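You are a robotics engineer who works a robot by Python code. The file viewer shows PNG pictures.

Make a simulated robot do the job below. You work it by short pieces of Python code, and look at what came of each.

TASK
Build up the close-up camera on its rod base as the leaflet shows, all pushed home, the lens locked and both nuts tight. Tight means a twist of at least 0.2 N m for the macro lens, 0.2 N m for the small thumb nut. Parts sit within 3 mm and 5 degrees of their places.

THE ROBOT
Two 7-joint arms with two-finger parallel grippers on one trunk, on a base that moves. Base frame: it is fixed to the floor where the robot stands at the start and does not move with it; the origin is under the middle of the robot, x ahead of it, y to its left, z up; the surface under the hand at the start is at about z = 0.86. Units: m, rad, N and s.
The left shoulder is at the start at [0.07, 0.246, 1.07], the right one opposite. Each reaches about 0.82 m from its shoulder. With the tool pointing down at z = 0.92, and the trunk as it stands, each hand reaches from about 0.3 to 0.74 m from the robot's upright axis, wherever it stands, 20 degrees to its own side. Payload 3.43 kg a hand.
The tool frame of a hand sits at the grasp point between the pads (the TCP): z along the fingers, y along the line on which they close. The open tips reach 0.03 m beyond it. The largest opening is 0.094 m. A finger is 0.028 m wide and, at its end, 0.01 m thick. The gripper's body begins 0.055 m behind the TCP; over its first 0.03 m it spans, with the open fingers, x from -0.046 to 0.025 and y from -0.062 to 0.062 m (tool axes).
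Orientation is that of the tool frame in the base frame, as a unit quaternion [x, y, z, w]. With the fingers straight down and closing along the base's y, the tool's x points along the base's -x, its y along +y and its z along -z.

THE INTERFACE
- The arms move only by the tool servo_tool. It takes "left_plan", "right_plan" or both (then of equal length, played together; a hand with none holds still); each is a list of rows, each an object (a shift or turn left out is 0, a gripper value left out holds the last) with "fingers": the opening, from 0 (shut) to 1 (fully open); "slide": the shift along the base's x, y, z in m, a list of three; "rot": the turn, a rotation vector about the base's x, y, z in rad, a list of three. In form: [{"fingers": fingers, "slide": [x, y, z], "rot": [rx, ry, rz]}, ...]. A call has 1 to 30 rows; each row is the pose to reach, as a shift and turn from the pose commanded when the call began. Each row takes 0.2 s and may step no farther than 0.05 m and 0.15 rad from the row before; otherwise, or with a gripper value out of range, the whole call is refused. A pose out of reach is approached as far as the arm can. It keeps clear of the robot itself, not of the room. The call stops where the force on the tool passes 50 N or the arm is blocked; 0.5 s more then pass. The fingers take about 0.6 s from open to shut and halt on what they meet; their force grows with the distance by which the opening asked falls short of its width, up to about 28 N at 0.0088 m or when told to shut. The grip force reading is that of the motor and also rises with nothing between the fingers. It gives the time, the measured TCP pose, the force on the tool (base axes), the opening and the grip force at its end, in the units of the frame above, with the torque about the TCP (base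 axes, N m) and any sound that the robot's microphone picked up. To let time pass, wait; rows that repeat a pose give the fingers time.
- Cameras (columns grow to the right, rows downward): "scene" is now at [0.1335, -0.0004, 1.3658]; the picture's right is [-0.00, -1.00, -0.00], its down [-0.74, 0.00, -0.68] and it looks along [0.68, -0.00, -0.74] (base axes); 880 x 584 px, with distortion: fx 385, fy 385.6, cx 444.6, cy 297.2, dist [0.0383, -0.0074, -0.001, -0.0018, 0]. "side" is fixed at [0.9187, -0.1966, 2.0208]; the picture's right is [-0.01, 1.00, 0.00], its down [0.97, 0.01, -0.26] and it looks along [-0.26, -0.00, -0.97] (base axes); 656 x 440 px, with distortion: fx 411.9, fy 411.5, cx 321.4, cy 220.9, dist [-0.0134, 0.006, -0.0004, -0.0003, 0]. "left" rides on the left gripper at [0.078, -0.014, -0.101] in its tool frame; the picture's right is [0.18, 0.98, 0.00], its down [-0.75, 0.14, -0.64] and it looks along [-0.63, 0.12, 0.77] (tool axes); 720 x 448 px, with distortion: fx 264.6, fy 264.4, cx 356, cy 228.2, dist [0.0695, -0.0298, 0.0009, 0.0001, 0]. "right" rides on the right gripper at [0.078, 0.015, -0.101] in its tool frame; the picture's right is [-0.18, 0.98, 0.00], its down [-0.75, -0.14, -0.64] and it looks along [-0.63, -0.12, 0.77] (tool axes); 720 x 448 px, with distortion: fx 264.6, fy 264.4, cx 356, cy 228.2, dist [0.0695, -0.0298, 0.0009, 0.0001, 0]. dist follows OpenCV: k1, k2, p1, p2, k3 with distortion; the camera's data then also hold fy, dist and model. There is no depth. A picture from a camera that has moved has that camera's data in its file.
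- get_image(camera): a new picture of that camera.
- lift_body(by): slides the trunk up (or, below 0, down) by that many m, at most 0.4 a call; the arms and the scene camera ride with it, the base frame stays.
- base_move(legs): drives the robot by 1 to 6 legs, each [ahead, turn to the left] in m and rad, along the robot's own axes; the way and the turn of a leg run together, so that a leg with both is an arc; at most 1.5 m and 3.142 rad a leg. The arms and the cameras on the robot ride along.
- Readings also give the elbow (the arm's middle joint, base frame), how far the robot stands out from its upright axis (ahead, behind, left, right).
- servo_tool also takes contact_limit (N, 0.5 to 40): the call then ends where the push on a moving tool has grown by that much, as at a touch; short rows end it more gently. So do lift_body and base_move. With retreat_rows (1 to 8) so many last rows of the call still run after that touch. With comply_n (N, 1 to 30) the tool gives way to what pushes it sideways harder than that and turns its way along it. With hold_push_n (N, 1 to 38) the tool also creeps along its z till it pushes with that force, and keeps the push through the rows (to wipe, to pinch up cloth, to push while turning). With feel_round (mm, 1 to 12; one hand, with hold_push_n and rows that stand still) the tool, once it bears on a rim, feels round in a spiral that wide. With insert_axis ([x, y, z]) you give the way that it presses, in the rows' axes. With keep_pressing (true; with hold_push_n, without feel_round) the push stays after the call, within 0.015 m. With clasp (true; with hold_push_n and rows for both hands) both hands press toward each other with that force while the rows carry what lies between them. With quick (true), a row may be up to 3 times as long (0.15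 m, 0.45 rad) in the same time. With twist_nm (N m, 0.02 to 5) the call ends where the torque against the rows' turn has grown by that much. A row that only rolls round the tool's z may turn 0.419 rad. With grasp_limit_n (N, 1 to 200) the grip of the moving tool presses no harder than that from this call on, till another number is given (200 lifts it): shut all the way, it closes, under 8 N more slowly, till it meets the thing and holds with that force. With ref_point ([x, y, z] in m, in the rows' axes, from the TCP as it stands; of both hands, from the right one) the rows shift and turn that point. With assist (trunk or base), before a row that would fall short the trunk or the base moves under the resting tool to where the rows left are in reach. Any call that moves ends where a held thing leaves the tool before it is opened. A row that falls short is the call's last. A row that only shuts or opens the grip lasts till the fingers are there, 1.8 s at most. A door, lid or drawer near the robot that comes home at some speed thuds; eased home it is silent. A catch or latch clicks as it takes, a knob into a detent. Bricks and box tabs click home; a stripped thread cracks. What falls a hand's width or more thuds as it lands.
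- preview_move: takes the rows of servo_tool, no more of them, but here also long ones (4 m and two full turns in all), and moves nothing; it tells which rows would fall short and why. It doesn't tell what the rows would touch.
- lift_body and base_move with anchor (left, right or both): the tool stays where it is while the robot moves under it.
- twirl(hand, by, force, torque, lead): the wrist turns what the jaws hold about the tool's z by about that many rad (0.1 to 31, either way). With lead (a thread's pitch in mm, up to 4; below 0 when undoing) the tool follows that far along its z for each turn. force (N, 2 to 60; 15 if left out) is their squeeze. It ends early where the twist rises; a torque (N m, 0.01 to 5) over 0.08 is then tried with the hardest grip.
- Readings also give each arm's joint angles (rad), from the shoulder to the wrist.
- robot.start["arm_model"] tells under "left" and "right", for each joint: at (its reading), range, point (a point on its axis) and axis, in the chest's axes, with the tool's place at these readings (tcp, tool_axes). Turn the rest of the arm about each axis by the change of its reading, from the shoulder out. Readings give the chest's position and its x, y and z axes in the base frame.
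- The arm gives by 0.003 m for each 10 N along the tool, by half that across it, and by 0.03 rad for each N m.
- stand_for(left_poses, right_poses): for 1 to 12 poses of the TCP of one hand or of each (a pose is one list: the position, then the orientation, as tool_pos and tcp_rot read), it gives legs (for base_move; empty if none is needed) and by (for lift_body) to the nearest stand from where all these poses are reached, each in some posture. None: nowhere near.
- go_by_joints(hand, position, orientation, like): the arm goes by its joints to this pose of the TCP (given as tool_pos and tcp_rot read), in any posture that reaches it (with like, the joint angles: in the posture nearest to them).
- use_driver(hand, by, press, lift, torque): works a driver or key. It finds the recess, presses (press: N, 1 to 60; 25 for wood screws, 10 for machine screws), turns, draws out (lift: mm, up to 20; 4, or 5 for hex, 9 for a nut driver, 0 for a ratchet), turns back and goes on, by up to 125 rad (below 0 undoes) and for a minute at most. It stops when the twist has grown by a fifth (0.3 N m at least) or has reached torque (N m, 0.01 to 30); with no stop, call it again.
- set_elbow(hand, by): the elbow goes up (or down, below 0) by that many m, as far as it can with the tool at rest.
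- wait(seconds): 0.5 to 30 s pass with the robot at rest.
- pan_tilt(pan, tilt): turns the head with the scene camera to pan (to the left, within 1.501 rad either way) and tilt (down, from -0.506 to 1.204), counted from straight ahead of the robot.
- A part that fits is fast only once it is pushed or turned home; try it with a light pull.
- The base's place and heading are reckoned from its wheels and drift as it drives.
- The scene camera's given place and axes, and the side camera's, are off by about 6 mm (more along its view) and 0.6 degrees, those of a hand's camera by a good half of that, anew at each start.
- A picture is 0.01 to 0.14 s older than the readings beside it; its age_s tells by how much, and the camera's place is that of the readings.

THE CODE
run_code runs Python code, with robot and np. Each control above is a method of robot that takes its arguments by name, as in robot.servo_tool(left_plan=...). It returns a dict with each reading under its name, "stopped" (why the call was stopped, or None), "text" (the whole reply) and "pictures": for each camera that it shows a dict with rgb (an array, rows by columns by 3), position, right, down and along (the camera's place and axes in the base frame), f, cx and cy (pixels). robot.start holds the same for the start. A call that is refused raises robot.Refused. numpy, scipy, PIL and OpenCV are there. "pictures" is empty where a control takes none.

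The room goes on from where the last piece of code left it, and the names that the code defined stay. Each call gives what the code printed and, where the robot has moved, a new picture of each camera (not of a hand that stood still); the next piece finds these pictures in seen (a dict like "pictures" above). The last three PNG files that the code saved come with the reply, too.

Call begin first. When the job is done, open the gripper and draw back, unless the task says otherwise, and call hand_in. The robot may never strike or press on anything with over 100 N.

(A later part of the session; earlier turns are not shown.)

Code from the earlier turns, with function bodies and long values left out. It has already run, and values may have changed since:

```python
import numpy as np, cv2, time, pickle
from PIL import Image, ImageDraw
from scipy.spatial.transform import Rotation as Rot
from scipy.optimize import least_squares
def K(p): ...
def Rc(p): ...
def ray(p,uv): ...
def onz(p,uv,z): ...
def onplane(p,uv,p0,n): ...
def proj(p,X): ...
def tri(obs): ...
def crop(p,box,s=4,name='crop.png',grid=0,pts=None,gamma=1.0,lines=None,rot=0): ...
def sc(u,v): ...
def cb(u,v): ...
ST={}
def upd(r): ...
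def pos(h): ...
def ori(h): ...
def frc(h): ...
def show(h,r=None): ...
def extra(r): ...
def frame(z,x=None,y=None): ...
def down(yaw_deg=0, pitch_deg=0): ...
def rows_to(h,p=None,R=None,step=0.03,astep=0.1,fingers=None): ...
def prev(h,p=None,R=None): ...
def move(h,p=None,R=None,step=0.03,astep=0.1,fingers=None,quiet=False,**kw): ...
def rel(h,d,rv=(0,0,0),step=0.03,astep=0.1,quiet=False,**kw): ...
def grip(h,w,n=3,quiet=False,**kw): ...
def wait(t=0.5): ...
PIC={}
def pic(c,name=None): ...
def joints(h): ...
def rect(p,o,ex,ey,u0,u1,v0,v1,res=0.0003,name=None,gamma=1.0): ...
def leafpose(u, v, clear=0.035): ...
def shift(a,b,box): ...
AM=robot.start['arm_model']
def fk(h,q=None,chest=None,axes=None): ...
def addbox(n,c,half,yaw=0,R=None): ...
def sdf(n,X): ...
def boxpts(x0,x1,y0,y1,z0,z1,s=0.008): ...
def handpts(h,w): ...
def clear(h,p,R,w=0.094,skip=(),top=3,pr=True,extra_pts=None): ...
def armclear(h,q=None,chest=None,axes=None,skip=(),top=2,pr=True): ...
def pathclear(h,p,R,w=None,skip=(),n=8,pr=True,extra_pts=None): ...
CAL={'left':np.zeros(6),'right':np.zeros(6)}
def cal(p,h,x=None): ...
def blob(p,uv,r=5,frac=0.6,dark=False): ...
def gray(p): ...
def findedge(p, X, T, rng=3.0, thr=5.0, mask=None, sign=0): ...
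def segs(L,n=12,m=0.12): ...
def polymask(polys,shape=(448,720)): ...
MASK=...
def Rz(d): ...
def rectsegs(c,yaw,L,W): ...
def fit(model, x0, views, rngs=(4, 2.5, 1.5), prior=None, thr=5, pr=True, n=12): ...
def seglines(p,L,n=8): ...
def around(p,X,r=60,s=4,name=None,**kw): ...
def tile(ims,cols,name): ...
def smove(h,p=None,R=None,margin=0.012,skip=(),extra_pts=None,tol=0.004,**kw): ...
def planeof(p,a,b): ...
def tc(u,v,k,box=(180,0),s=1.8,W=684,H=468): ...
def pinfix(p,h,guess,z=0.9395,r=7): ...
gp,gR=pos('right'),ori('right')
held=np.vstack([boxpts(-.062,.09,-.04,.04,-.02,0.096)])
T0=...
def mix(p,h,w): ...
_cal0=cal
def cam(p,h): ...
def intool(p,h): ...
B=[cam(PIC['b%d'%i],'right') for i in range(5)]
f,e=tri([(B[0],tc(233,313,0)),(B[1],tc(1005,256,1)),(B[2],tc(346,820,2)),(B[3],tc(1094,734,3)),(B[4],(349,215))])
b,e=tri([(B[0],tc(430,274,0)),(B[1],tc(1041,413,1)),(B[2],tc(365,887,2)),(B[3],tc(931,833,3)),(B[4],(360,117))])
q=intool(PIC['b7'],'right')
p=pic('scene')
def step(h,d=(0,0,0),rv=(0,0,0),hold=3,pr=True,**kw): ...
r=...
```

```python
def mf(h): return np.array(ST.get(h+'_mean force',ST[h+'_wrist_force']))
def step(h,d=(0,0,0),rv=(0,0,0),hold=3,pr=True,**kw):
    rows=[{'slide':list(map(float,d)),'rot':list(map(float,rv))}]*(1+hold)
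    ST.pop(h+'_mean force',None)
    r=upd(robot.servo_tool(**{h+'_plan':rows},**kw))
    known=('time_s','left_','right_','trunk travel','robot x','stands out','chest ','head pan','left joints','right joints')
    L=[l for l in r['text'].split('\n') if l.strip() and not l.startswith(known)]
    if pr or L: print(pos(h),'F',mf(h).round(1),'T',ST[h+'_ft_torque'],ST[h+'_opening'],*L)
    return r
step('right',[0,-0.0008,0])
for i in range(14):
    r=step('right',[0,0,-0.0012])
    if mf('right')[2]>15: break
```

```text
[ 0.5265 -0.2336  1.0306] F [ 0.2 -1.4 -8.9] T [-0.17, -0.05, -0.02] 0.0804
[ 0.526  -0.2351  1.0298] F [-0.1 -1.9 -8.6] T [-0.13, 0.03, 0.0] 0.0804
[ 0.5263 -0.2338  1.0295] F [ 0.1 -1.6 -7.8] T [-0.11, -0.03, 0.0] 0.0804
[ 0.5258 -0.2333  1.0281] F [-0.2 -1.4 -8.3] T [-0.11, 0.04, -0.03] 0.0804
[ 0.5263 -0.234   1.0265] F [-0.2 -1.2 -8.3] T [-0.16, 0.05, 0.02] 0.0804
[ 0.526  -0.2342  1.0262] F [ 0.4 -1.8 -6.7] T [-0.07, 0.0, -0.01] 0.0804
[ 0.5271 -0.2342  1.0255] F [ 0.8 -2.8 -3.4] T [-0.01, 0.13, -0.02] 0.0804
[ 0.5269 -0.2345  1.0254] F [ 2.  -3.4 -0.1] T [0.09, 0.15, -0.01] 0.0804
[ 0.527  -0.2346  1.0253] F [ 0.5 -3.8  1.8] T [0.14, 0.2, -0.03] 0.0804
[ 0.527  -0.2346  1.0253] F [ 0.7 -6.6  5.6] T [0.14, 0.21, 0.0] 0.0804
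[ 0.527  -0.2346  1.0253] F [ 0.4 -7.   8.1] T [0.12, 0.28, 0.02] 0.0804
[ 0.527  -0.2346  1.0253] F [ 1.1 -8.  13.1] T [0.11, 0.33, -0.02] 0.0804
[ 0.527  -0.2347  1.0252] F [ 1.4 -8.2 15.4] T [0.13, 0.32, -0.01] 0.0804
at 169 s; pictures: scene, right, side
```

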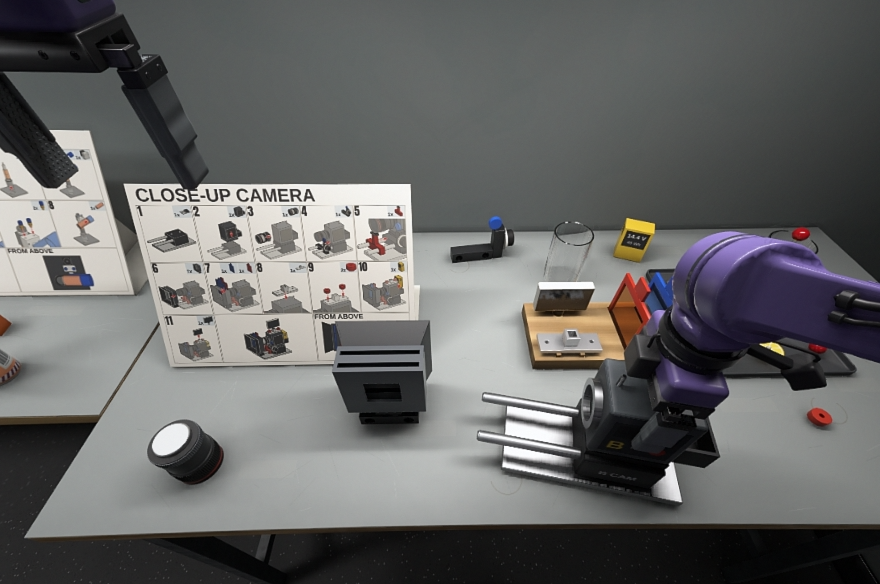

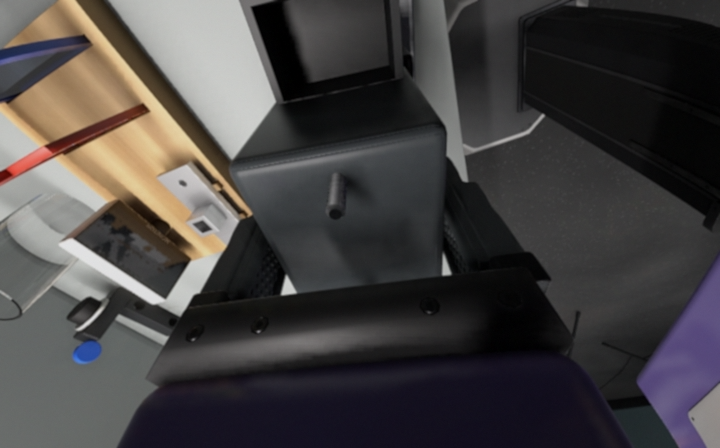

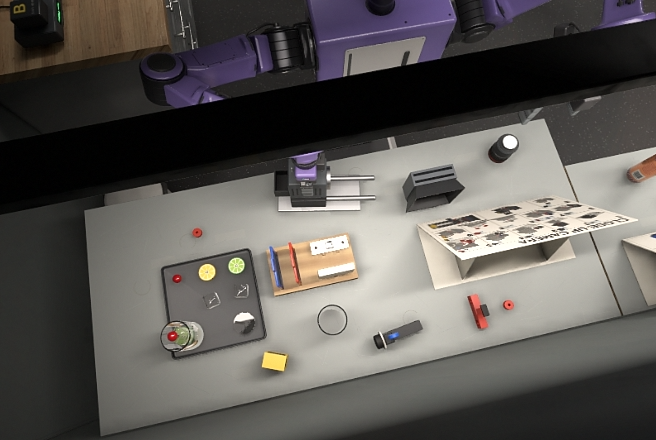

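```python
step('right',[0,0,0.006])
for i in range(5):
    r=step('right',[0,0,0.0012])
    if mf('right')[2]<-13 or pos('right')[2]>1.0275: break
```

```text
[ 0.527  -0.2343  1.0254] F [ 1.8 -5.4  0.8] T [0.05, 0.18, -0.04] 0.0804
[ 0.5268 -0.2344  1.0254] F [ 1.4 -2.1 -3.3] T [0.05, 0.06, -0.06] 0.0804
[ 0.5267 -0.2343  1.0256] F [ 1.7 -1.4 -5.6] T [0.04, 0.03, -0.04] 0.0804
[ 0.5269 -0.2339  1.0256] F [ 0.  -1.  -8.5] T [-0.07, 0.08, -0.02] 0.0804
[ 0.5254 -0.2325  1.0278] F [-0.3 -1.5 -8.8] T [-0.14, 0.05, 0.0] 0.0804
at 173 s; pictures: scene, side
```

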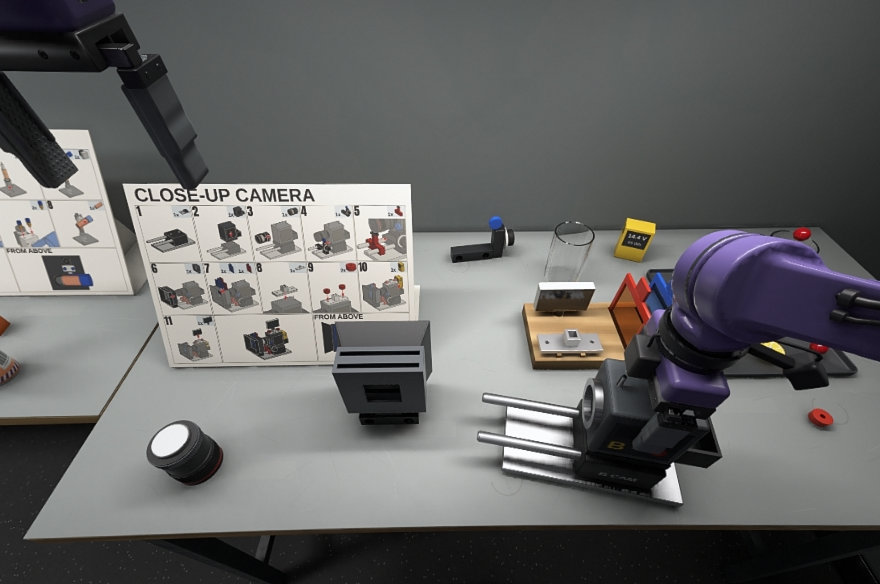

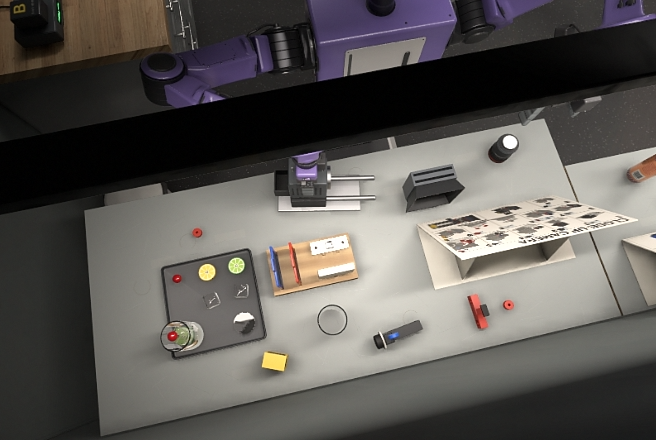

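```python
step('right',[0,-0.0005,-0.004])
for i in range(8):
    r=step('right',[0,-0.0005,-0.002])
    if mf('right')[2]>24: break
step('right',[0,0.001,0.007])
grip('right',0.094)
addbox('body',[0.5262,-0.2338,0.988],[0.05,0.04,0.058],91.5)
addbox('pocket',np.array([0.5262,-0.2338,0.97])+Rz(91.5)@[-0.07,0,0],[0.02,0.032,0.03],91.5)
addbox('studs',[0.5262,-0.2338,1.055],[0.042,0.004,0.011],91.5)
addbox('mount',np.array([0.5262,-0.2338,0.995])+Rz(91.5)@[0.055,0,0],[0.006,0.032,0.032],91.5)
rel('right',[0,0,0.03],step=0.01,quiet=True)
smove('right',[0.526,-0.234,1.125],down(91.5),margin=0.005,quiet=True);wait(.5);pic('right','m0')
smove('right',[0.526,-0.234,1.125],down(10),quiet=True);wait(.5);pic('right','m1')
smove('right',[0.55,-0.36,1.17],down(10),quiet=True);joints('right')
```

```text
[ 0.5266 -0.2335  1.0262] F [-0.4 -2.7 -3.4] T [0.03, 0.07, 0.01] 0.0804
[ 0.5263 -0.2343  1.0257] F [ 1.7 -1.9  2.2] T [0.18, 0.25, 0.02] 0.0804
[ 0.5262 -0.2343  1.0257] F [ 2.5 -1.5  8.1] T [0.04, 0.41, -0.02] 0.0804
[ 0.5262 -0.2343  1.0256] F [ 2.6 -1.8 12.3] T [0.24, 0.28, 0.01] 0.0804
[ 0.5262 -0.2343  1.0256] F [ 2.9 -0.1 17. ] T [0.08, 0.22, -0.04] 0.0804
[ 0.5262 -0.2343  1.0255] F [ 3.1 -0.5 22.1] T [0.02, 0.27, -0.07] 0.0804
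[ 0.5259 -0.2352  1.0244] F [ 3.2  1.2 24.4] T [-0.01, 0.26, 0.0] 0.0804
[ 0.5259 -0.2352  1.0243] F [1.7 0.  7.6] T [0.22, -0.46, -0.1] 0.0804
  >> right joints allow a turn about the tool's z of: [3.142, -3.316]
right pos [ 0.5269 -0.2353  1.0236] x [ 0.027 -1.    -0.001] z [ 0.001  0.001 -1.   ] F [0.4, 0.6, -0.2] T [0.03, 0.03, 0.0] open 0.0941 grip 0.0 stop None
right [2.813, 1.452, 0.951, 2.072, 0.084, -2.777, 1.939] elbow [0.3471, -0.5689, 1.1951] chest [0.132, -0.0725, 1.1484]
at 191 s; pictures: scene, right, side
```

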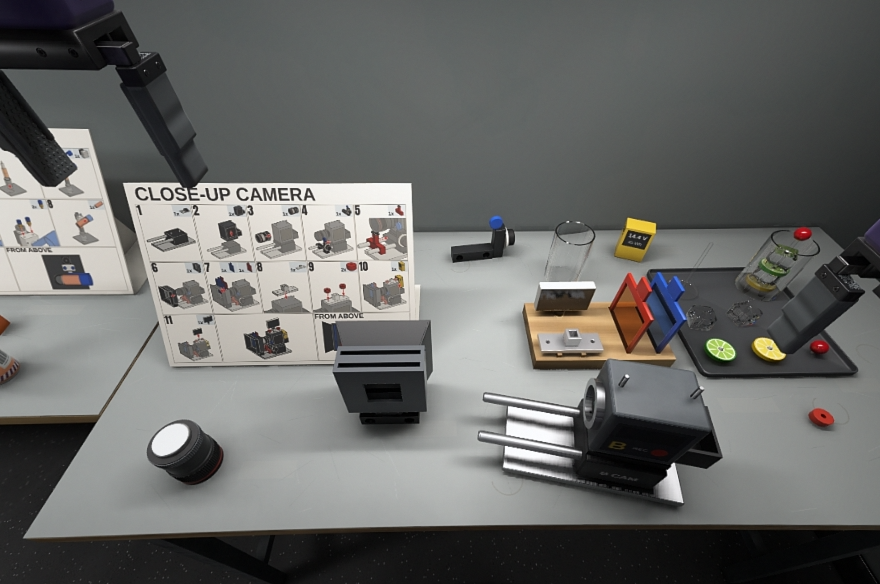

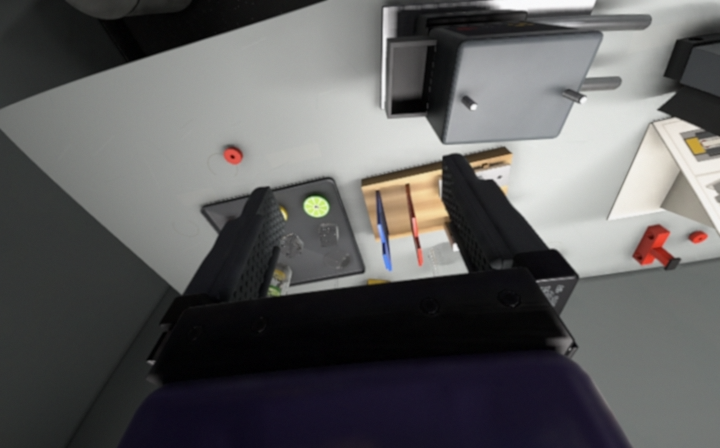

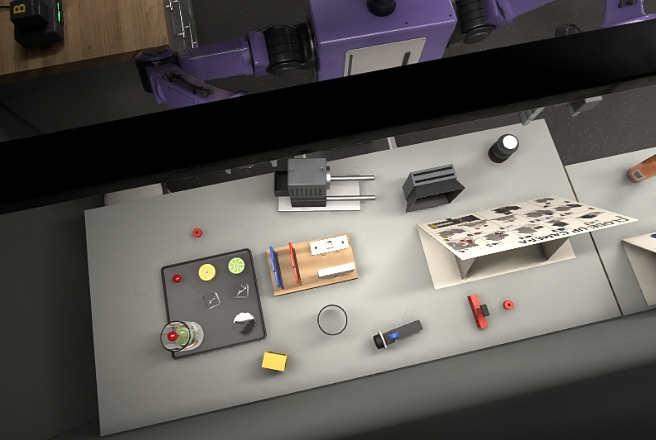

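```python
smove('left',[0.50,0.0,1.17],down(-40),quiet=True)
poses=[([0.526,-0.22,1.125],-20,0),([0.526,-0.22,1.125],-90,0),([0.526,-0.22,1.125],-160,0),([0.526,-0.17,1.11],-90,25),([0.523,-0.11,1.05],-90,35),([0.523,-0.11,1.02],-90,0),([0.48,-0.11,1.02],-60,10),([0.57,-0.11,1.03],-120,15)]
for i,(p_,y_,t_) in enumerate(poses):
    if i==4: smove('left',[0.523,-0.11,1.11],None,quiet=True)
    smove('left',p_,down(y_,t_),quiet=True);wait(.5);pic('left','L%d'%i);armclear('left')
joints('left')
tile([crop(PIC['L%d'%i],(160,0,540,270),1.2,None,gamma=0.6) for i in range(8)],3,'a.png')
```

```text
>> left hand out of reach, approached as far as the arm can: row 8 (row 8: the arm would meet the robot's body; short by 0.019 m and 0.035 rad) | left joints allow a turn about the tool's z of: [1.571, 0.0]
Traceback (most recent call last):
  File "code31", line 6, in <module>
    smove('left',p_,down(y_,t_),quiet=True);wait(.5);pic('left','L%d'%i);armclear('left')
    ~~~~~^^^^^^^^^^^^^^^^^^^^^^^^^^^^^^^^^^
  File "code14", line 11, in smove
    extra(r); raise Exception('fell short by %.4f m %.3f rad'%(e,a))
              ^^^^^^^^^^^^^^^^^^^^^^^^^^^^^^^^^^^^^^^^^^^^^^^^^^^^^^
Exception: fell short by 0.0193 m 0.030 rad
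at 197 s; pictures: scene, left, side
```

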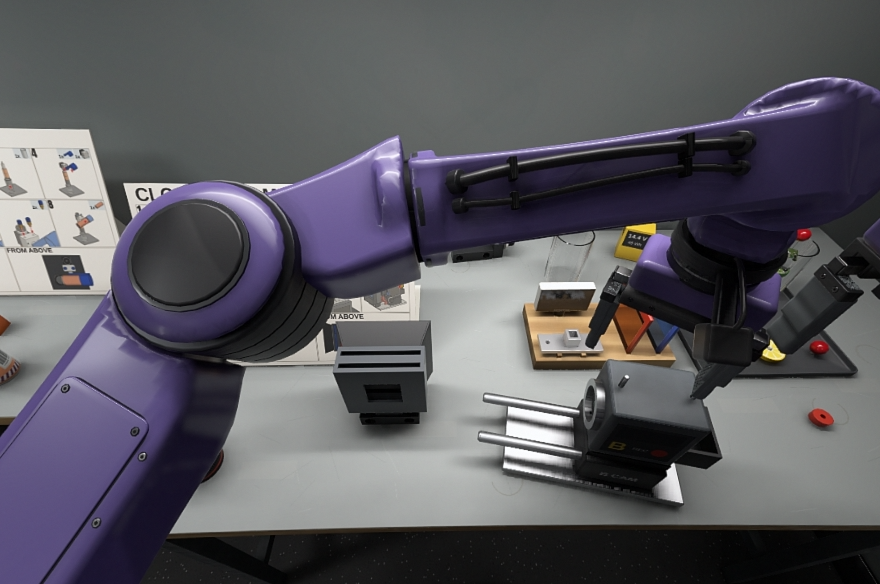

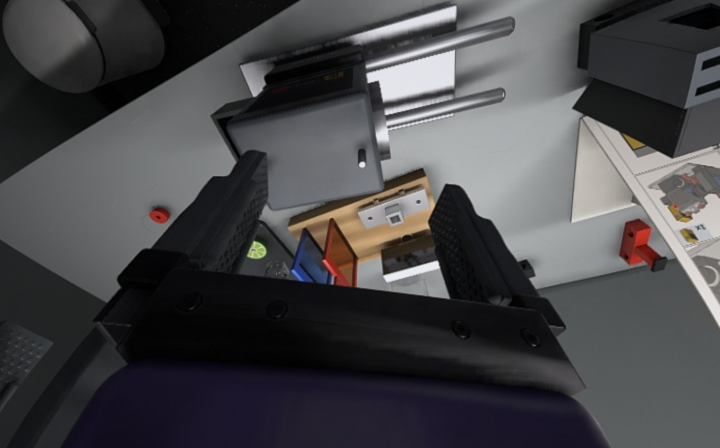

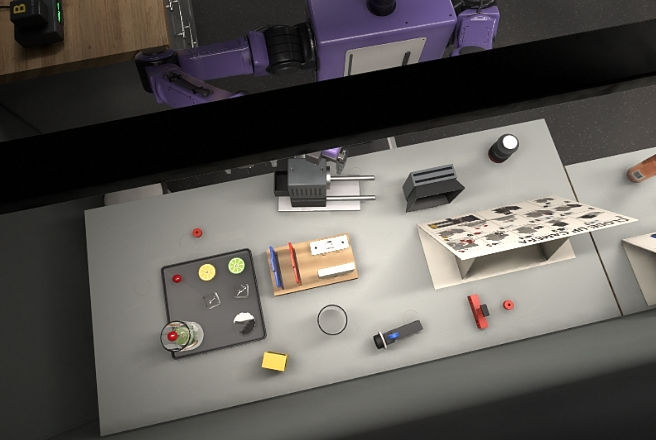

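```python
smove('right',[0.62,-0.52,1.18],down(-10),quiet=True);joints('right')
for i,(p_,y_,t_) in enumerate(poses):
    if i==4: smove('left',[0.523,-0.11,1.11],None,quiet=True)
    smove('left',p_,down(y_,t_),quiet=True);wait(.5);pic('left','L%d'%i)
joints('left');armclear('left')
tile([crop(PIC['L%d'%i],(160,0,540,270),1.2,None,gamma=0.6) for i in range(8)],3,'a.png')
```

```text
>> right hand out of reach, approached as far as the arm can: row 2 (row 2: joint 1, 6 at its end (1 is at the shoulder); short by 0.03 m and 0.052 rad) | right joints allow a turn about the tool's z of: [1.047, -4.887]
Traceback (most recent call last):
  File "code32", line 2, in <module>
    smove('right',[0.62,-0.52,1.18],down(-10),quiet=True);joints('right')
    ~~~~~^^^^^^^^^^^^^^^^^^^^^^^^^^^^^^^^^^^^^^^^^^^^^^^^
  File "code14", line 11, in smove
    extra(r); raise Exception('fell short by %.4f m %.3f rad'%(e,a))
              ^^^^^^^^^^^^^^^^^^^^^^^^^^^^^^^^^^^^^^^^^^^^^^^^^^^^^^
Exception: fell short by 0.1463 m 0.291 rad
at 198 s; pictures: scene, right, side
```

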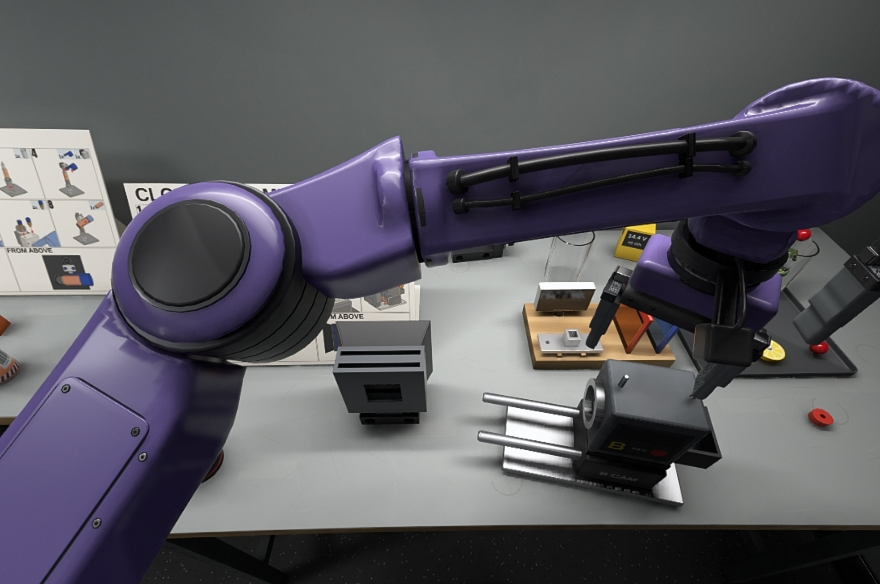

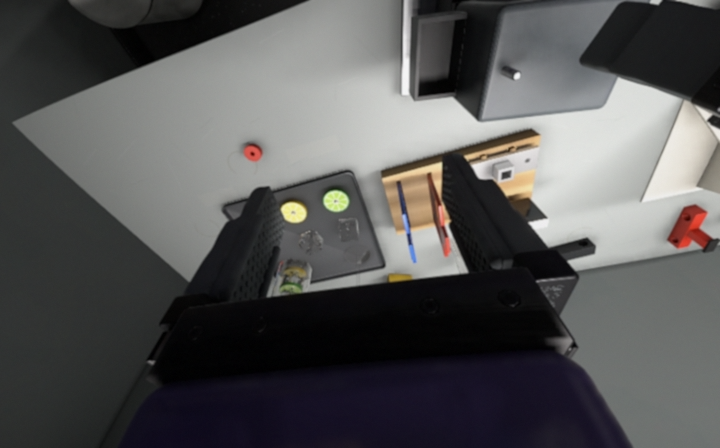

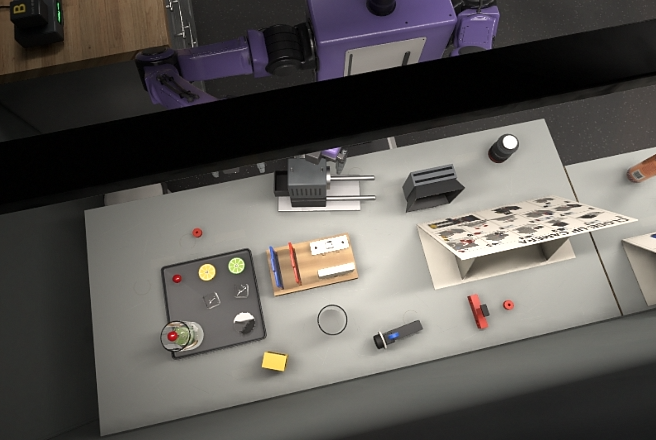

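```python
lib5=r'''
def ik(h,p,R,q0,chest=None,axes=None,it=60,marg=0.03):
    rg=np.array(AM[h]['range']);lo=rg[:,0]+marg;hi=rg[:,1]-marg
    q=np.clip(np.array(q0,float),lo,hi);M=R.as_matrix()
    for i in range(it):
        pts,t,Rt,ax=fk(h,q,chest,axes)
        e=np.r_[np.array(p)-t,0.3*Rot.from_matrix(M@Rt.T).as_rotvec()]
        if np.linalg.norm(e)<3e-4: return q,True
        J=np.vstack([np.cross(ax,t-pts).T,0.3*ax.T])
        dq=J.T@np.linalg.solve(J@J.T+1e-4*np.eye(6),e)
        bl=((q<=lo+1e-9)&(dq<0))|((q>=hi-1e-9)&(dq>0))
        if bl.any():
            J[:,bl]=0;dq=J.T@np.linalg.solve(J@J.T+1e-4*np.eye(6),e)
        q=np.clip(q+dq*min(1,0.5/max(1e-9,np.abs(dq).max())),lo,hi)
    return q,False
def stand(x,y,hd,z): return np.array([x,y,z]),Rz(hd).T
def iks(h,p,R,chest=None,axes=None,n=30,pr=6,seed=0,skip=()):
    rg=np.array(AM[h]['range']);rs=np.random.RandomState(seed);S=[]
    for i in range(n):
        q0=np.array(ST[h+'_joint angles']) if i==0 else rs.uniform(rg[:,0],rg[:,1])
        q,ok=ik(h,p,R,q0,chest,axes)
        if ok:
            pts=fk(h,q,chest,axes)[0];m=np.minimum(q-rg[:,0],rg[:,1]-q).min()
            S.append((m,q,pts[3],armclear(h,q,chest,axes,skip=skip,pr=False)[0]))
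    S.sort(key=lambda s:-min(s[0],0.35)-5*min(s[3][0],0.08))
    if pr:
        if not S: print('no ik')
        for s in S[:pr]: print('  m%.2f'%s[0],s[1].round(2),'elb',s[2].round(2),s[3])
    return S
'''
open('lib5.py','w').write(lib5); exec(lib5)
joints('right');show('right')
S=iks('right',[0.62,-0.56,1.08],down(0))
prev('right',[0.62,-0.56,1.08],down(0))
```

```text
right [2.923, 1.477, 0.827, 2.007, 0.126, -2.88, 1.993] elbow [0.3417, -0.5715, 1.1915] chest [0.1321, -0.074, 1.149]
right pos [ 0.5623 -0.3858  1.1722] x [-0.993 -0.116 -0.   ] z [-0.     0.004 -1.   ] F [-0.2, 0.8, 0.2] T [0.0, -0.02, 0.01] open 0.0941 grip 0.0 stop None
  m0.42 [1.52 1.7  1.95 1.66 0.67 2.44 2.38] elb [ 0.3  -0.59  1.16] (0.1918, 'upper', 'body')
  m0.34 [ 2.63  0.11 -0.97  1.66  0.77 -1.33 -0.52] elb [ 0.41 -0.32  1.39] (0.1888, 'upper', 'body')
  m0.31 [ 2.14 -0.1  -1.4   1.66  1.54 -1.72 -0.74] elb [ 0.5  -0.25  1.3 ] (0.1471, 'upper', 'body')
  m0.24 [-0.84  1.45 -1.89  1.66 -0.54 -2.62  1.26] elb [ 0.31 -0.58  1.14] (0.1899, 'upper', 'body')
  m0.22 [ 1.05  1.74  2.35  1.66 -0.61 -2.31  1.02] elb [ 0.3  -0.59  1.18] (0.1928, 'upper', 'body')
  m0.17 [ 1.    1.76  2.39  1.66 -0.61 -2.29  1.  ] elb [ 0.3  -0.59  1.19] (0.1928, 'upper', 'body')
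preview right hand would fall short: row 1, 2, 3, 4, 5, 6, 7 (row 1: joint 1, 6 at its end (1 is at the shoulder); short by 0.025 m and 0.017 rad; another posture of the arm reaches the last pose; with assist the robot looks for a place from which the rows are in reach)
at 198 s; pictures: scene, side
```

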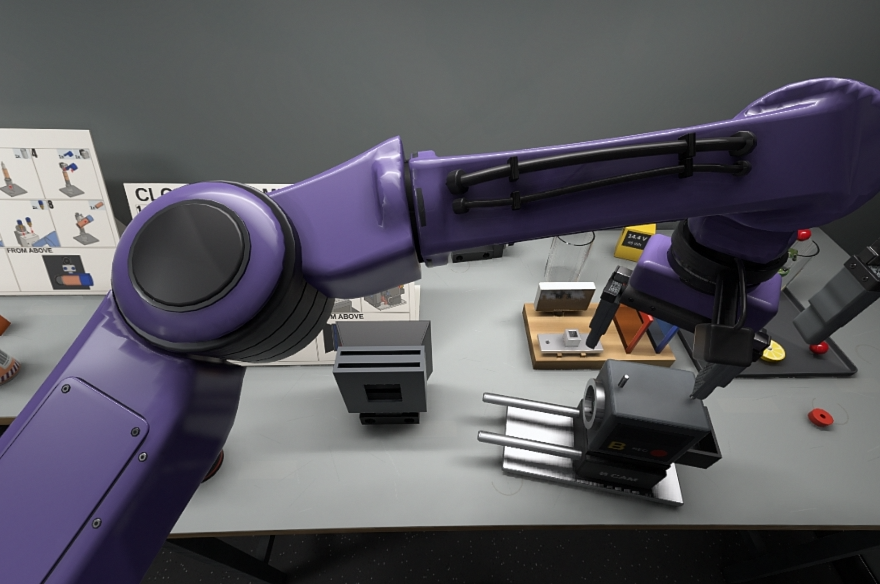

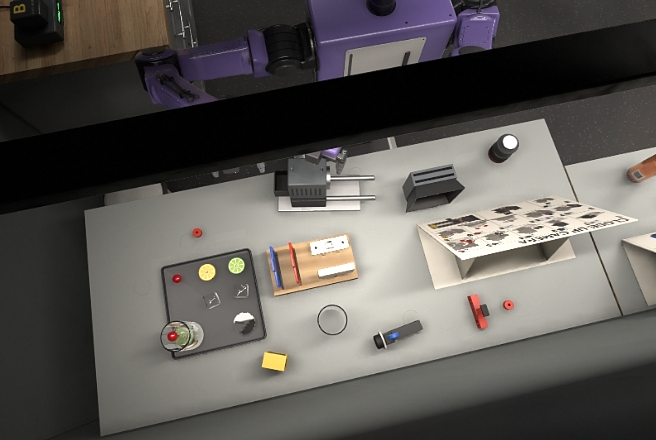

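```python
def gj(h,p,R,like,skip=(),check=True):
    q,ok=ik(h,p,R,like)
    if not ok: raise Exception('no ik')
    q0=np.array(ST[h+'_joint angles']);worst=[]
    for t in np.linspace(0,1,13):
        qq=q0+t*(q-q0);_,tc_,Rt,_=fk(h,qq)
        worst.append(clear(h,tc_,Rt,ST[h+'_opening'],skip,1,False)[0]);worst.append(armclear(h,qq,skip=skip,pr=False)[0])
    print('joint path',q.round(2),min(worst))
    if check and min(worst)[0]<0.025: raise Exception('too close')
    r=upd(robot.go_by_joints(hand=h,position=list(map(float,p)),orientation=R.as_quat().tolist(),like=q.tolist()));extra(r);show(h);joints(h);return r
gj('right',[0.64,-0.55,1.13],down(0),[2.7,0.8,0.3,1.6,0,-1.9,1.3])
for i,(p_,y_,t_) in enumerate(poses):
    if i==4: smove('left',[0.523,-0.11,1.11],None,quiet=True)
    smove('left',p_,down(y_,t_),quiet=True);wait(.5);pic('left','L%d'%i)
joints('left');armclear('left')
tile([crop(PIC['L%d'%i],(160,0,540,270),1.2,None,gamma=0.6) for i in range(8)],3,'a.png')
```

```text
joint path [ 2.93  1.54  0.67  1.53 -0.36 -2.75  1.38] (0.0947, 'finger', 'studs')
right pos [ 0.6411 -0.5501  1.1301] x [-1.     0.    -0.002] z [ 0.002  0.004 -1.   ] F [0.1, -0.5, 0.4] T [0.02, 0.02, 0.04] open 0.0941 grip 0.1 stop None
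right [2.749, 1.545, 0.859, 1.529, -0.353, -2.77, 1.398] elbow [0.3411, -0.5762, 1.1679] chest [0.1322, -0.0742, 1.149]
  >> left hand out of reach, approached as far as the arm can: row 1 (row 1: the arm would meet the robot's body; short by 0.018 m and 0.035 rad) | left joints allow a turn about the tool's z of: [1.396, 0.0]
Traceback (most recent call last):
  File "code34", line 15, in <module>
    smove('left',p_,down(y_,t_),quiet=True);wait(.5);pic('left','L%d'%i)
    ~~~~~^^^^^^^^^^^^^^^^^^^^^^^^^^^^^^^^^^
  File "code14", line 11, in smove
    extra(r); raise Exception('fell short by %.4f m %.3f rad'%(e,a))
              ^^^^^^^^^^^^^^^^^^^^^^^^^^^^^^^^^^^^^^^^^^^^^^^^^^^^^^
Exception: fell short by 0.0178 m 0.030 rad
at 199 s; pictures: scene, right, side
```

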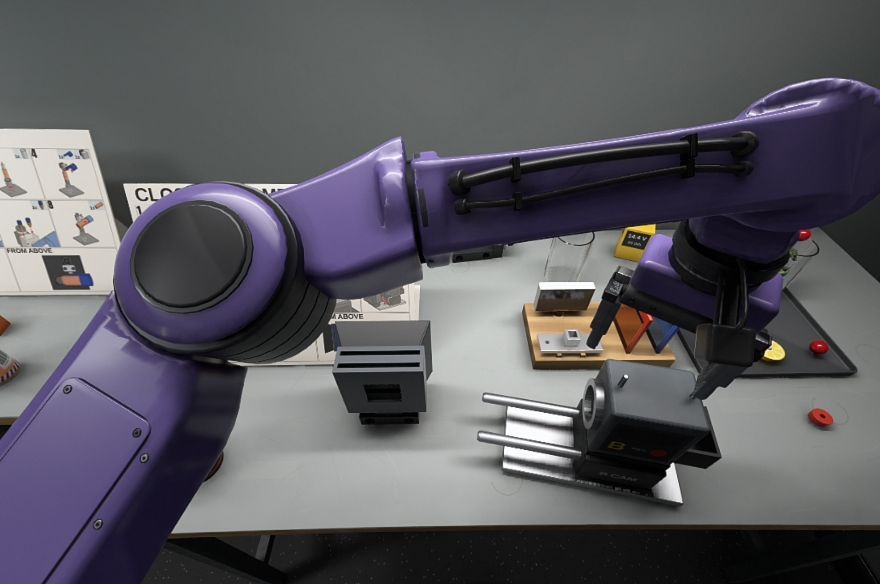

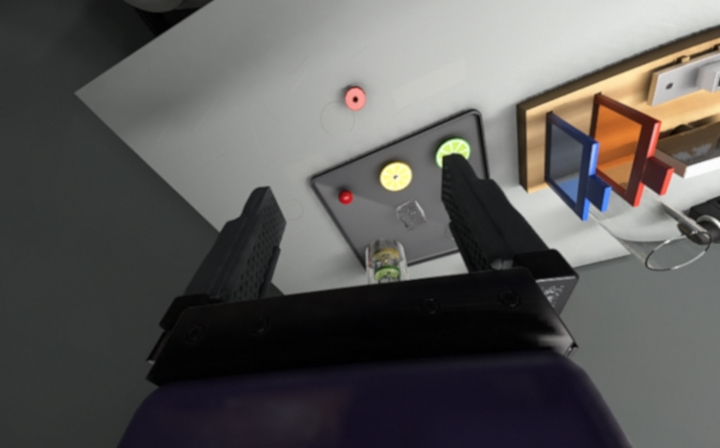

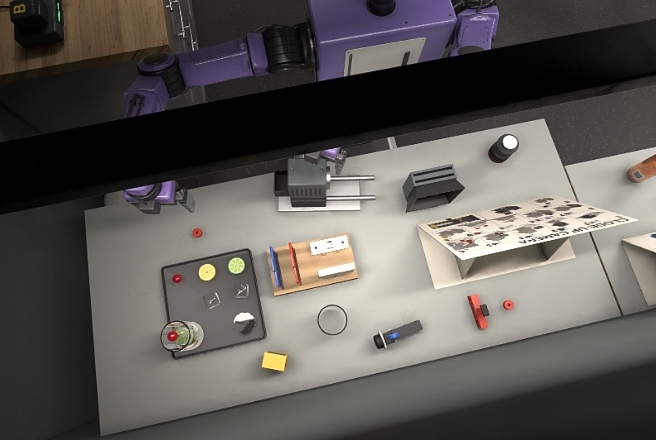

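```python
joints('left');show('left')
for p_,y_,t_ in poses: 
    print(p_,y_,t_,end=' ');prev('left',p_,down(y_,t_))
```

```text
left [2.077, -0.353, 1.602, 1.093, -0.398, -2.04, 1.569] elbow [0.3979, 0.1046, 1.2765] chest [0.1322, -0.0745, 1.149]
left pos [ 0.5236 -0.2027  1.1284] x [-0.929  0.369  0.001] z [ 0.001  0.004 -1.   ] F [-0.8, 0.1, 0.2] T [0.02, -0.02, 0.01] open 0.0939 grip 0.1 stop None
[0.526, -0.22, 1.125] -20 0 preview left hand would fall short: row 1 (row 1: the arm would meet the robot's body; short by 0.018 m and 0.035 rad; the last pose is in reach with the trunk moved by 0.1 m; with assist the robot looks for a place from which the rows are in reach)
[0.526, -0.22, 1.125] -90 0 preview left hand would fall short: row 3, 4, 5, 6, 7, 8, 9, 10 (row 3: the arm would meet the robot's body; short by 0.002 m and 0.122 rad; the last pose is in reach with the trunk moved by 0.1 m; with assist the robot looks for a place from which the rows are in reach)
[0.526, -0.22, 1.125] -160 0 preview left hand would fall short: row 3, 4, 5, 6, 7, 8, 9, 10 (row 3: the arm would meet the robot's body; short by 0.002 m and 0.209 rad; the last pose is in reach with the trunk moved by 0.1 m; with assist the robot looks for a place from which the rows are in reach)
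[0.526, -0.17, 1.11] -90 25 preview every row is in reach
[0.523, -0.11, 1.05] -90 35 preview every row is in reach
[0.523, -0.11, 1.02] -90 0 preview every row is in reach
[0.48, -0.11, 1.02] -60 10 preview every row is in reach
[0.57, -0.11, 1.03] -120 15 preview every row is in reach
at 199 s; pictures: scene, side
```

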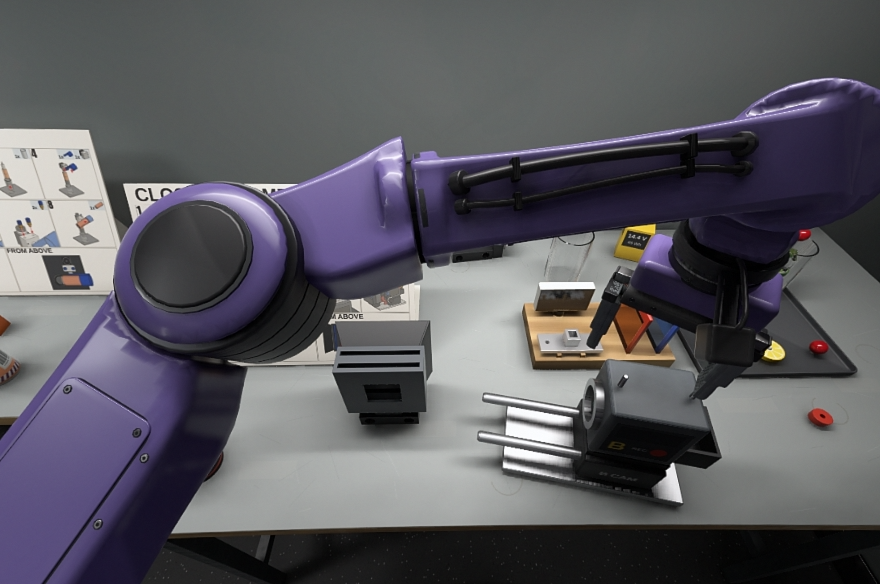

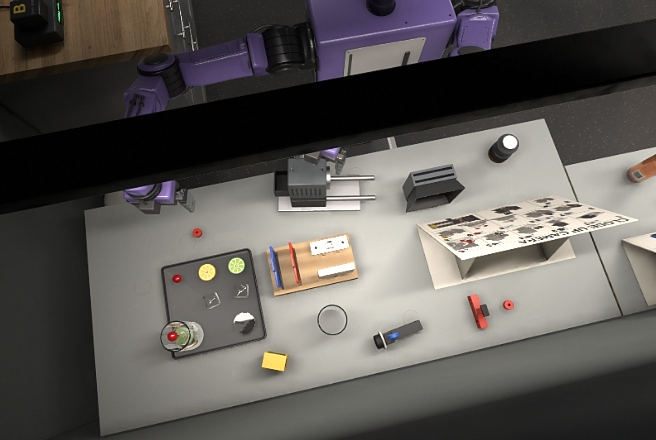

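```python
poses[0]=([0.51,-0.17,1.125],-20,0);poses[1]=([0.526,-0.165,1.125],-90,0);poses[2]=([0.526,-0.165,1.125],-160,0)
for i,(p_,y_,t_) in enumerate(poses):
    if i==4: smove('left',[0.523,-0.11,1.11],None,quiet=True)
    smove('left',p_,down(y_,t_),quiet=True);wait(.5);pic('left','L%d'%i)
joints('left');armclear('left')
tile([crop(PIC['L%d'%i],(160,0,540,270),1.2,None,gamma=0.6) for i in range(8)],3,'a.png')
```

```text
left [1.581, 0.042, 1.733, 1.421, -0.766, -1.911, -0.293] elbow [0.4338, 0.2283, 1.1573] chest [0.131, -0.0732, 1.1514]
arm clear [(0.1025, 'fore1', 'matte'), (0.1109, 'upper', 'matte')]
at 223 s; pictures: scene, left, side, a.png
```

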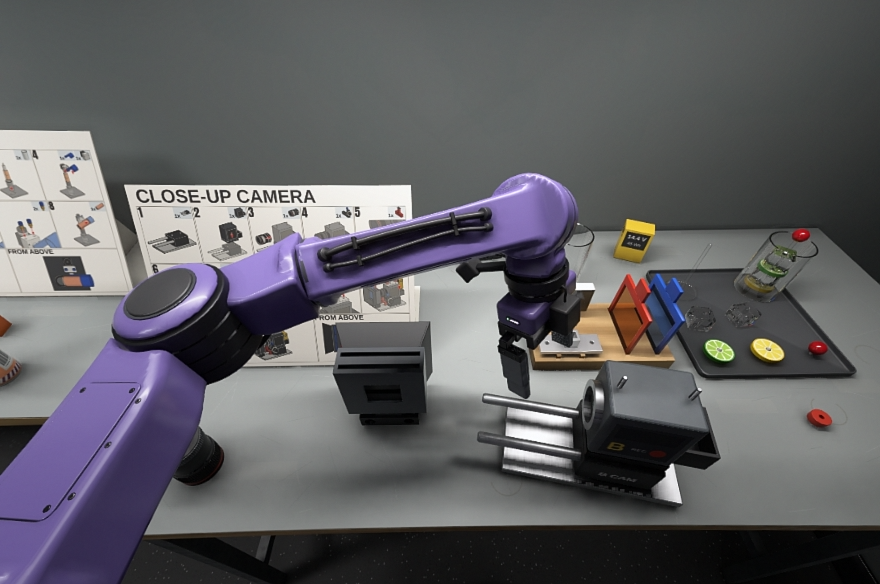

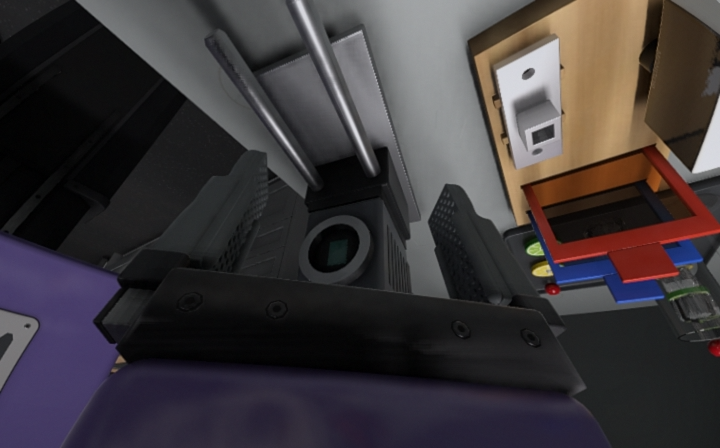

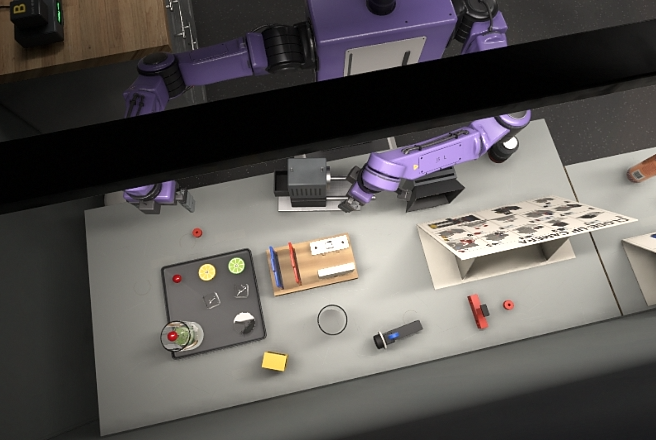

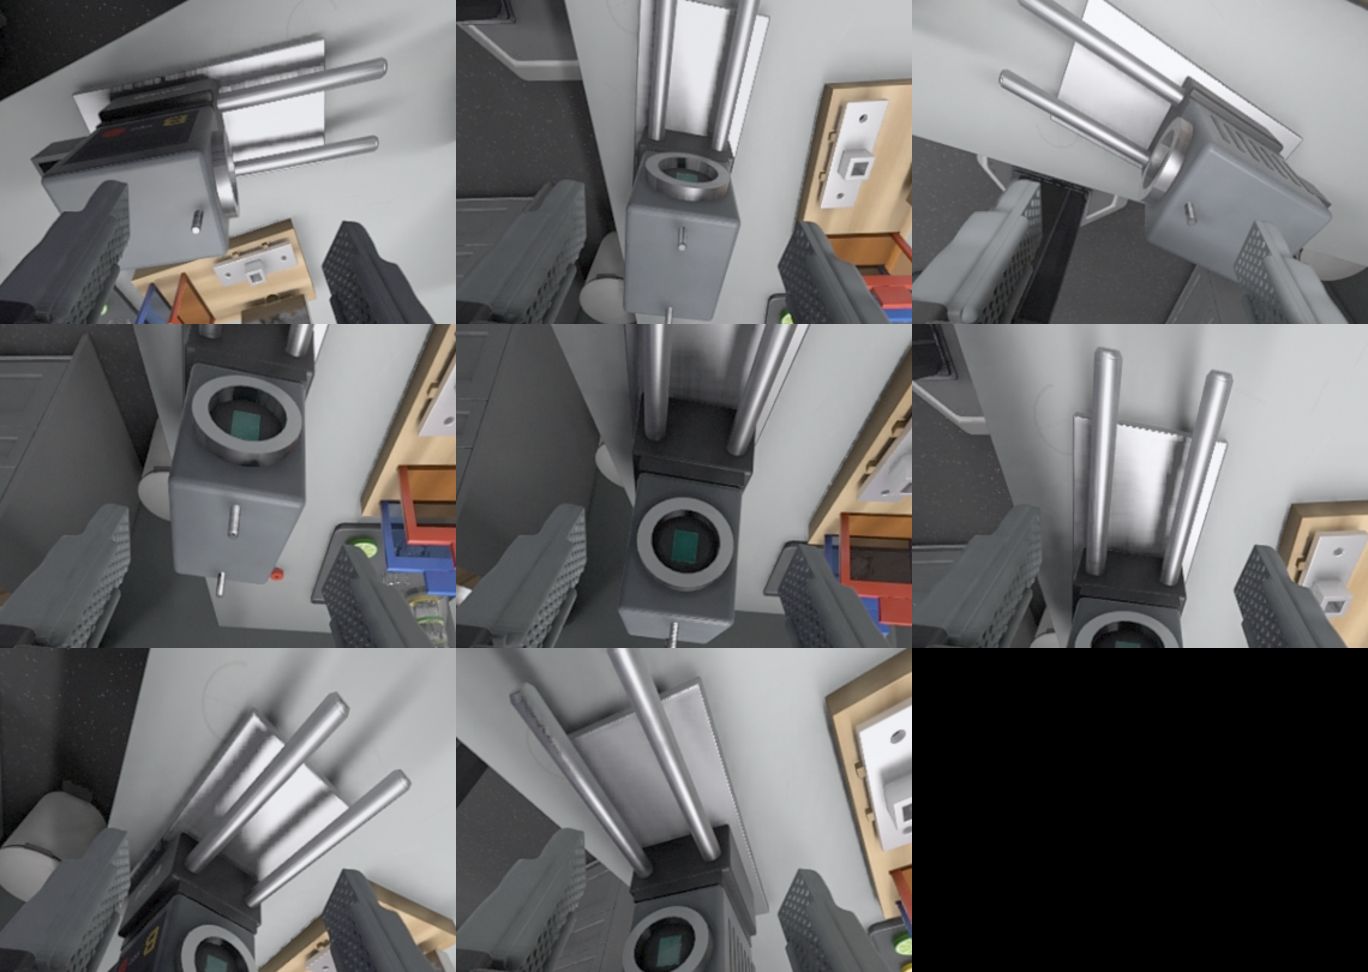

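```python
def cylsegs(p,A,B,r):
    A=np.array(A,float);B=np.array(B,float);ax=(B-A)/np.linalg.norm(B-A);o=np.array(p['position'])-A;o-=ax*(o@ax);D=np.linalg.norm(o);e1=o/D;e2=np.cross(ax,e1)
    c=min(r/D,0.99);s=np.sqrt(1-c*c)
    return [(A+r*(c*e1+k*s*e2),B+r*(c*e1+k*s*e2)) for k in(-1,1)]
def circsegs(c,n,r,N=24,ref=None):
    n=np.array(n,float)/np.linalg.norm(n);e1=np.cross(n,[0.1,0.2,1.] if abs(n[2])<.9 else [0,1.,0]);e1/=np.linalg.norm(e1);e2=np.cross(n,e1);L=[]
    for t in np.arange(N)*2*np.pi/N:
        m=np.array(c)+r*(np.cos(t)*e1+np.sin(t)*e2);d=(-np.sin(t)*e1+np.cos(t)*e2)*r*0.02;L.append((m-d,m+d))
    return L
def split(L,n,m=0.08):
    out=[]
    for a,b in L:
        for t in np.linspace(m,1-m,n): c=a+t*(b-a);d=(b-a)/np.linalg.norm(b-a)*5e-4;out.append((c-d,c+d))
    return out
def fit2(model,x0,nv,rngs=(4,2.5,1.5),prior=None,thr=5,pr=True,extra_res=None):
    # model(x,k)->(camera,mask,list of tiny segments)
    x=np.array(x0,float);x0=x.copy()
    def XT(L): A=np.array(L);T=A[:,1]-A[:,0];return A.mean(1),T/np.linalg.norm(T,axis=1)[:,None]
    for rg in rngs:
        O=[]
        for k in range(nv):
            p,m,L=model(x,k);O.append(findedge(p,*XT(L),rng=rg,thr=thr,mask=m))
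        def res(x):
            r=[]
            for k,(i,uv,nn) in enumerate(O):
                if len(i):
                    p,m,L=model(x,k);r.append(((np.atleast_2d(proj(p,np.array(L).mean(1)[i]))-uv)*nn).sum(1))
            if prior is not None: r.append((x-x0)/np.array(prior))
            if extra_res: r.append(extra_res(x))
            return np.concatenate(r)
        s=least_squares(res,x,loss='soft_l1',f_scale=0.4,x_scale='jac',max_nfev=25);x=s.x
    if pr: print('fit',x.round(4),'n',len(s.fun),'med px',np.median(np.abs(s.fun)).round(2))
    return x
def draw(p,L,box,s,gamma=0.6):
    im=crop(p,box,s,None,gamma=gamma);d=ImageDraw.Draw(im)
    for u,v in np.atleast_2d(proj(p,np.array(L).mean(1))):
        x,y=(u+.5-int(box[0]))*s,(v+.5-int(box[1]))*s;d.ellipse([x-1,y-1,x+1,y+1],fill=(0,255,0))
    return im
LM=[mix(PIC['L%d'%i],'left',0.6) for i in range(8)]
def tc(u,v,k,box=(160,0),s=1.2,W=456,H=324,cols=3): return (box[0]+(u-(k%cols)*W+.5)/s-.5,box[1]+(v-(k//cols)*H+.5)/s-.5)
obs={'stud':[(0,(196,229)),(1,(682,246)),(2,(1193,220)),(3,(233,534))],
 'rodN':[(0,(385,66)),(2,(1002,76)),(5,(1108,350)),(6,(340,698)),(7,(521,688))],
 'rodF':[(0,(376,141)),(5,(1221,373)),(6,(405,775))],
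 'ring':[(1,(687,173)),(2,(1164,154)),(3,(247,414)),(4,(685,542)),(6,(219,960)),(7,(667,944))]}
def res(x):
    r=[]
    for j,(n,v) in enumerate(obs.items()):
        for k,q in v: r+=list(proj(_cal0(LM[k],'left',x[:6]),x[6+3*j:9+3*j])-tc(*q,k))
    return np.r_[r,x[:3]/0.004,x[3:6]/0.01]
s=least_squares(res,np.r_[np.zeros(6),.525,-.196,1.065,.49,-.047,.914,.55,-.046,.914,.524,-.173,.995],x_scale='jac');print(s.x[:6],s.x[6:].reshape(-1,3),np.abs(s.fun).max());xl=s.x
def rigmodel(x,k):
    p=_cal0(LM[k],'left',x[:6]);R=Rz(x[8]);o=np.array([x[6],x[7],0]);W=lambda a,b,z:o+R@np.array([a,b,z]);L=[]
    for sg in(-1,1): L+=split(cylsegs(p,W(0.075,sg*x[10],x[9]),W(0.178,sg*x[10],x[9]),x[11]),8)
    for rr in x[13:15]: L+=circsegs(W(0.06,0,x[12]),R[:,0],rr,20)
    return p,MASK['left'],L
ring=xl[15:18]
x0=np.r_[xl[:6],(ring-Rz(91.5)@[0.06,0,0])[:2],91.5,xl[11],0.03,0.0075,ring[2],0.022,0.031]
def ex_(x): return np.concatenate([proj(_cal0(LM[k],'left',x[:6]),xl[6:9])*0 for k in(0,)])
xr=fit2(rigmodel,x0,8,rngs=(4,2.5,1.5),prior=[.004]*3+[.01]*3+[1,1,100,1,1,1,1,1,1])
tile([draw(rigmodel(xr,k)[0],rigmodel(xr,k)[2],(240,0,480,270),1.8) for k in(3,4,6)],3,'a.png')
```

```text
[ 0.0028 -0.001   0.002  -0.0011 -0.007   0.0013] [[ 0.5268 -0.1969  1.0645]
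 [ 0.4925 -0.0477  0.9097]
 [ 0.5526 -0.0463  0.9105]
 [ 0.5261 -0.1805  0.9922]] 4.182724647243447
fit [ 0.0011 -0.002   0.0031  0.0022  0.0017  0.0021  0.5272 -0.2359 91.5652  0.9099  0.0298  0.0073  0.9942  0.022   0.0309] n 443 med px 0.25
at 223 s; pictures: a.png
```

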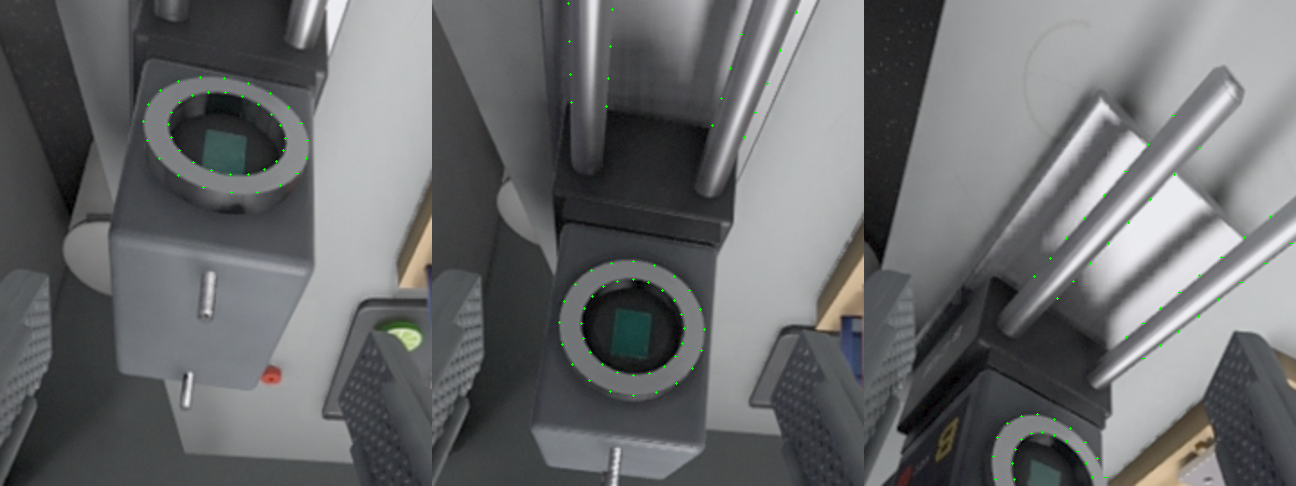

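```python
CAL['left']=xr[:6].copy()
smove('left',[0.52,-0.08,1.12],down(-60),quiet=True)
smove('left',[0.44,0.25,1.08],down(0),quiet=True)
for i,(p_,y_,t_) in enumerate([([0.42,0.33,1.02],12,0),([0.40,0.33,1.02],90,10),([0.40,0.36,1.02],-80,10),([0.41,0.34,1.0],-160,0)]):
    if i==2: smove('left',[0.42,0.33,1.03],down(0),quiet=True)
    smove('left',p_,down(y_,t_),quiet=True);wait(.5);pic('left','N%d'%i);joints('left')
tile([around(cam(PIC['N%d'%i],'left'),[0.392,0.339,0.91],(90,85),3.2,gamma=0.5) for i in range(4)],2,'a.png')
```

```text
left [2.407, 1.56, 0.934, 2.293, -0.703, -2.124, 1.475] elbow [0.1176, 0.4727, 1.1562] chest [0.1317, -0.073, 1.1502]
left [2.409, 1.566, 0.937, 2.407, -0.733, -2.276, 3.007] elbow [0.1169, 0.4712, 1.158] chest [0.1317, -0.0731, 1.1502]
left [2.527, 1.785, 0.869, 2.239, -0.6, -2.238, -0.241] elbow [0.0818, 0.4616, 1.1063] chest [0.1317, -0.073, 1.1502]
left [2.616, 1.649, 0.682, 2.311, -0.77, -2.145, -1.559] elbow [0.105, 0.471, 1.1331] chest [0.1317, -0.0731, 1.1502]
at 246 s; pictures: scene, left, side, a.png
```

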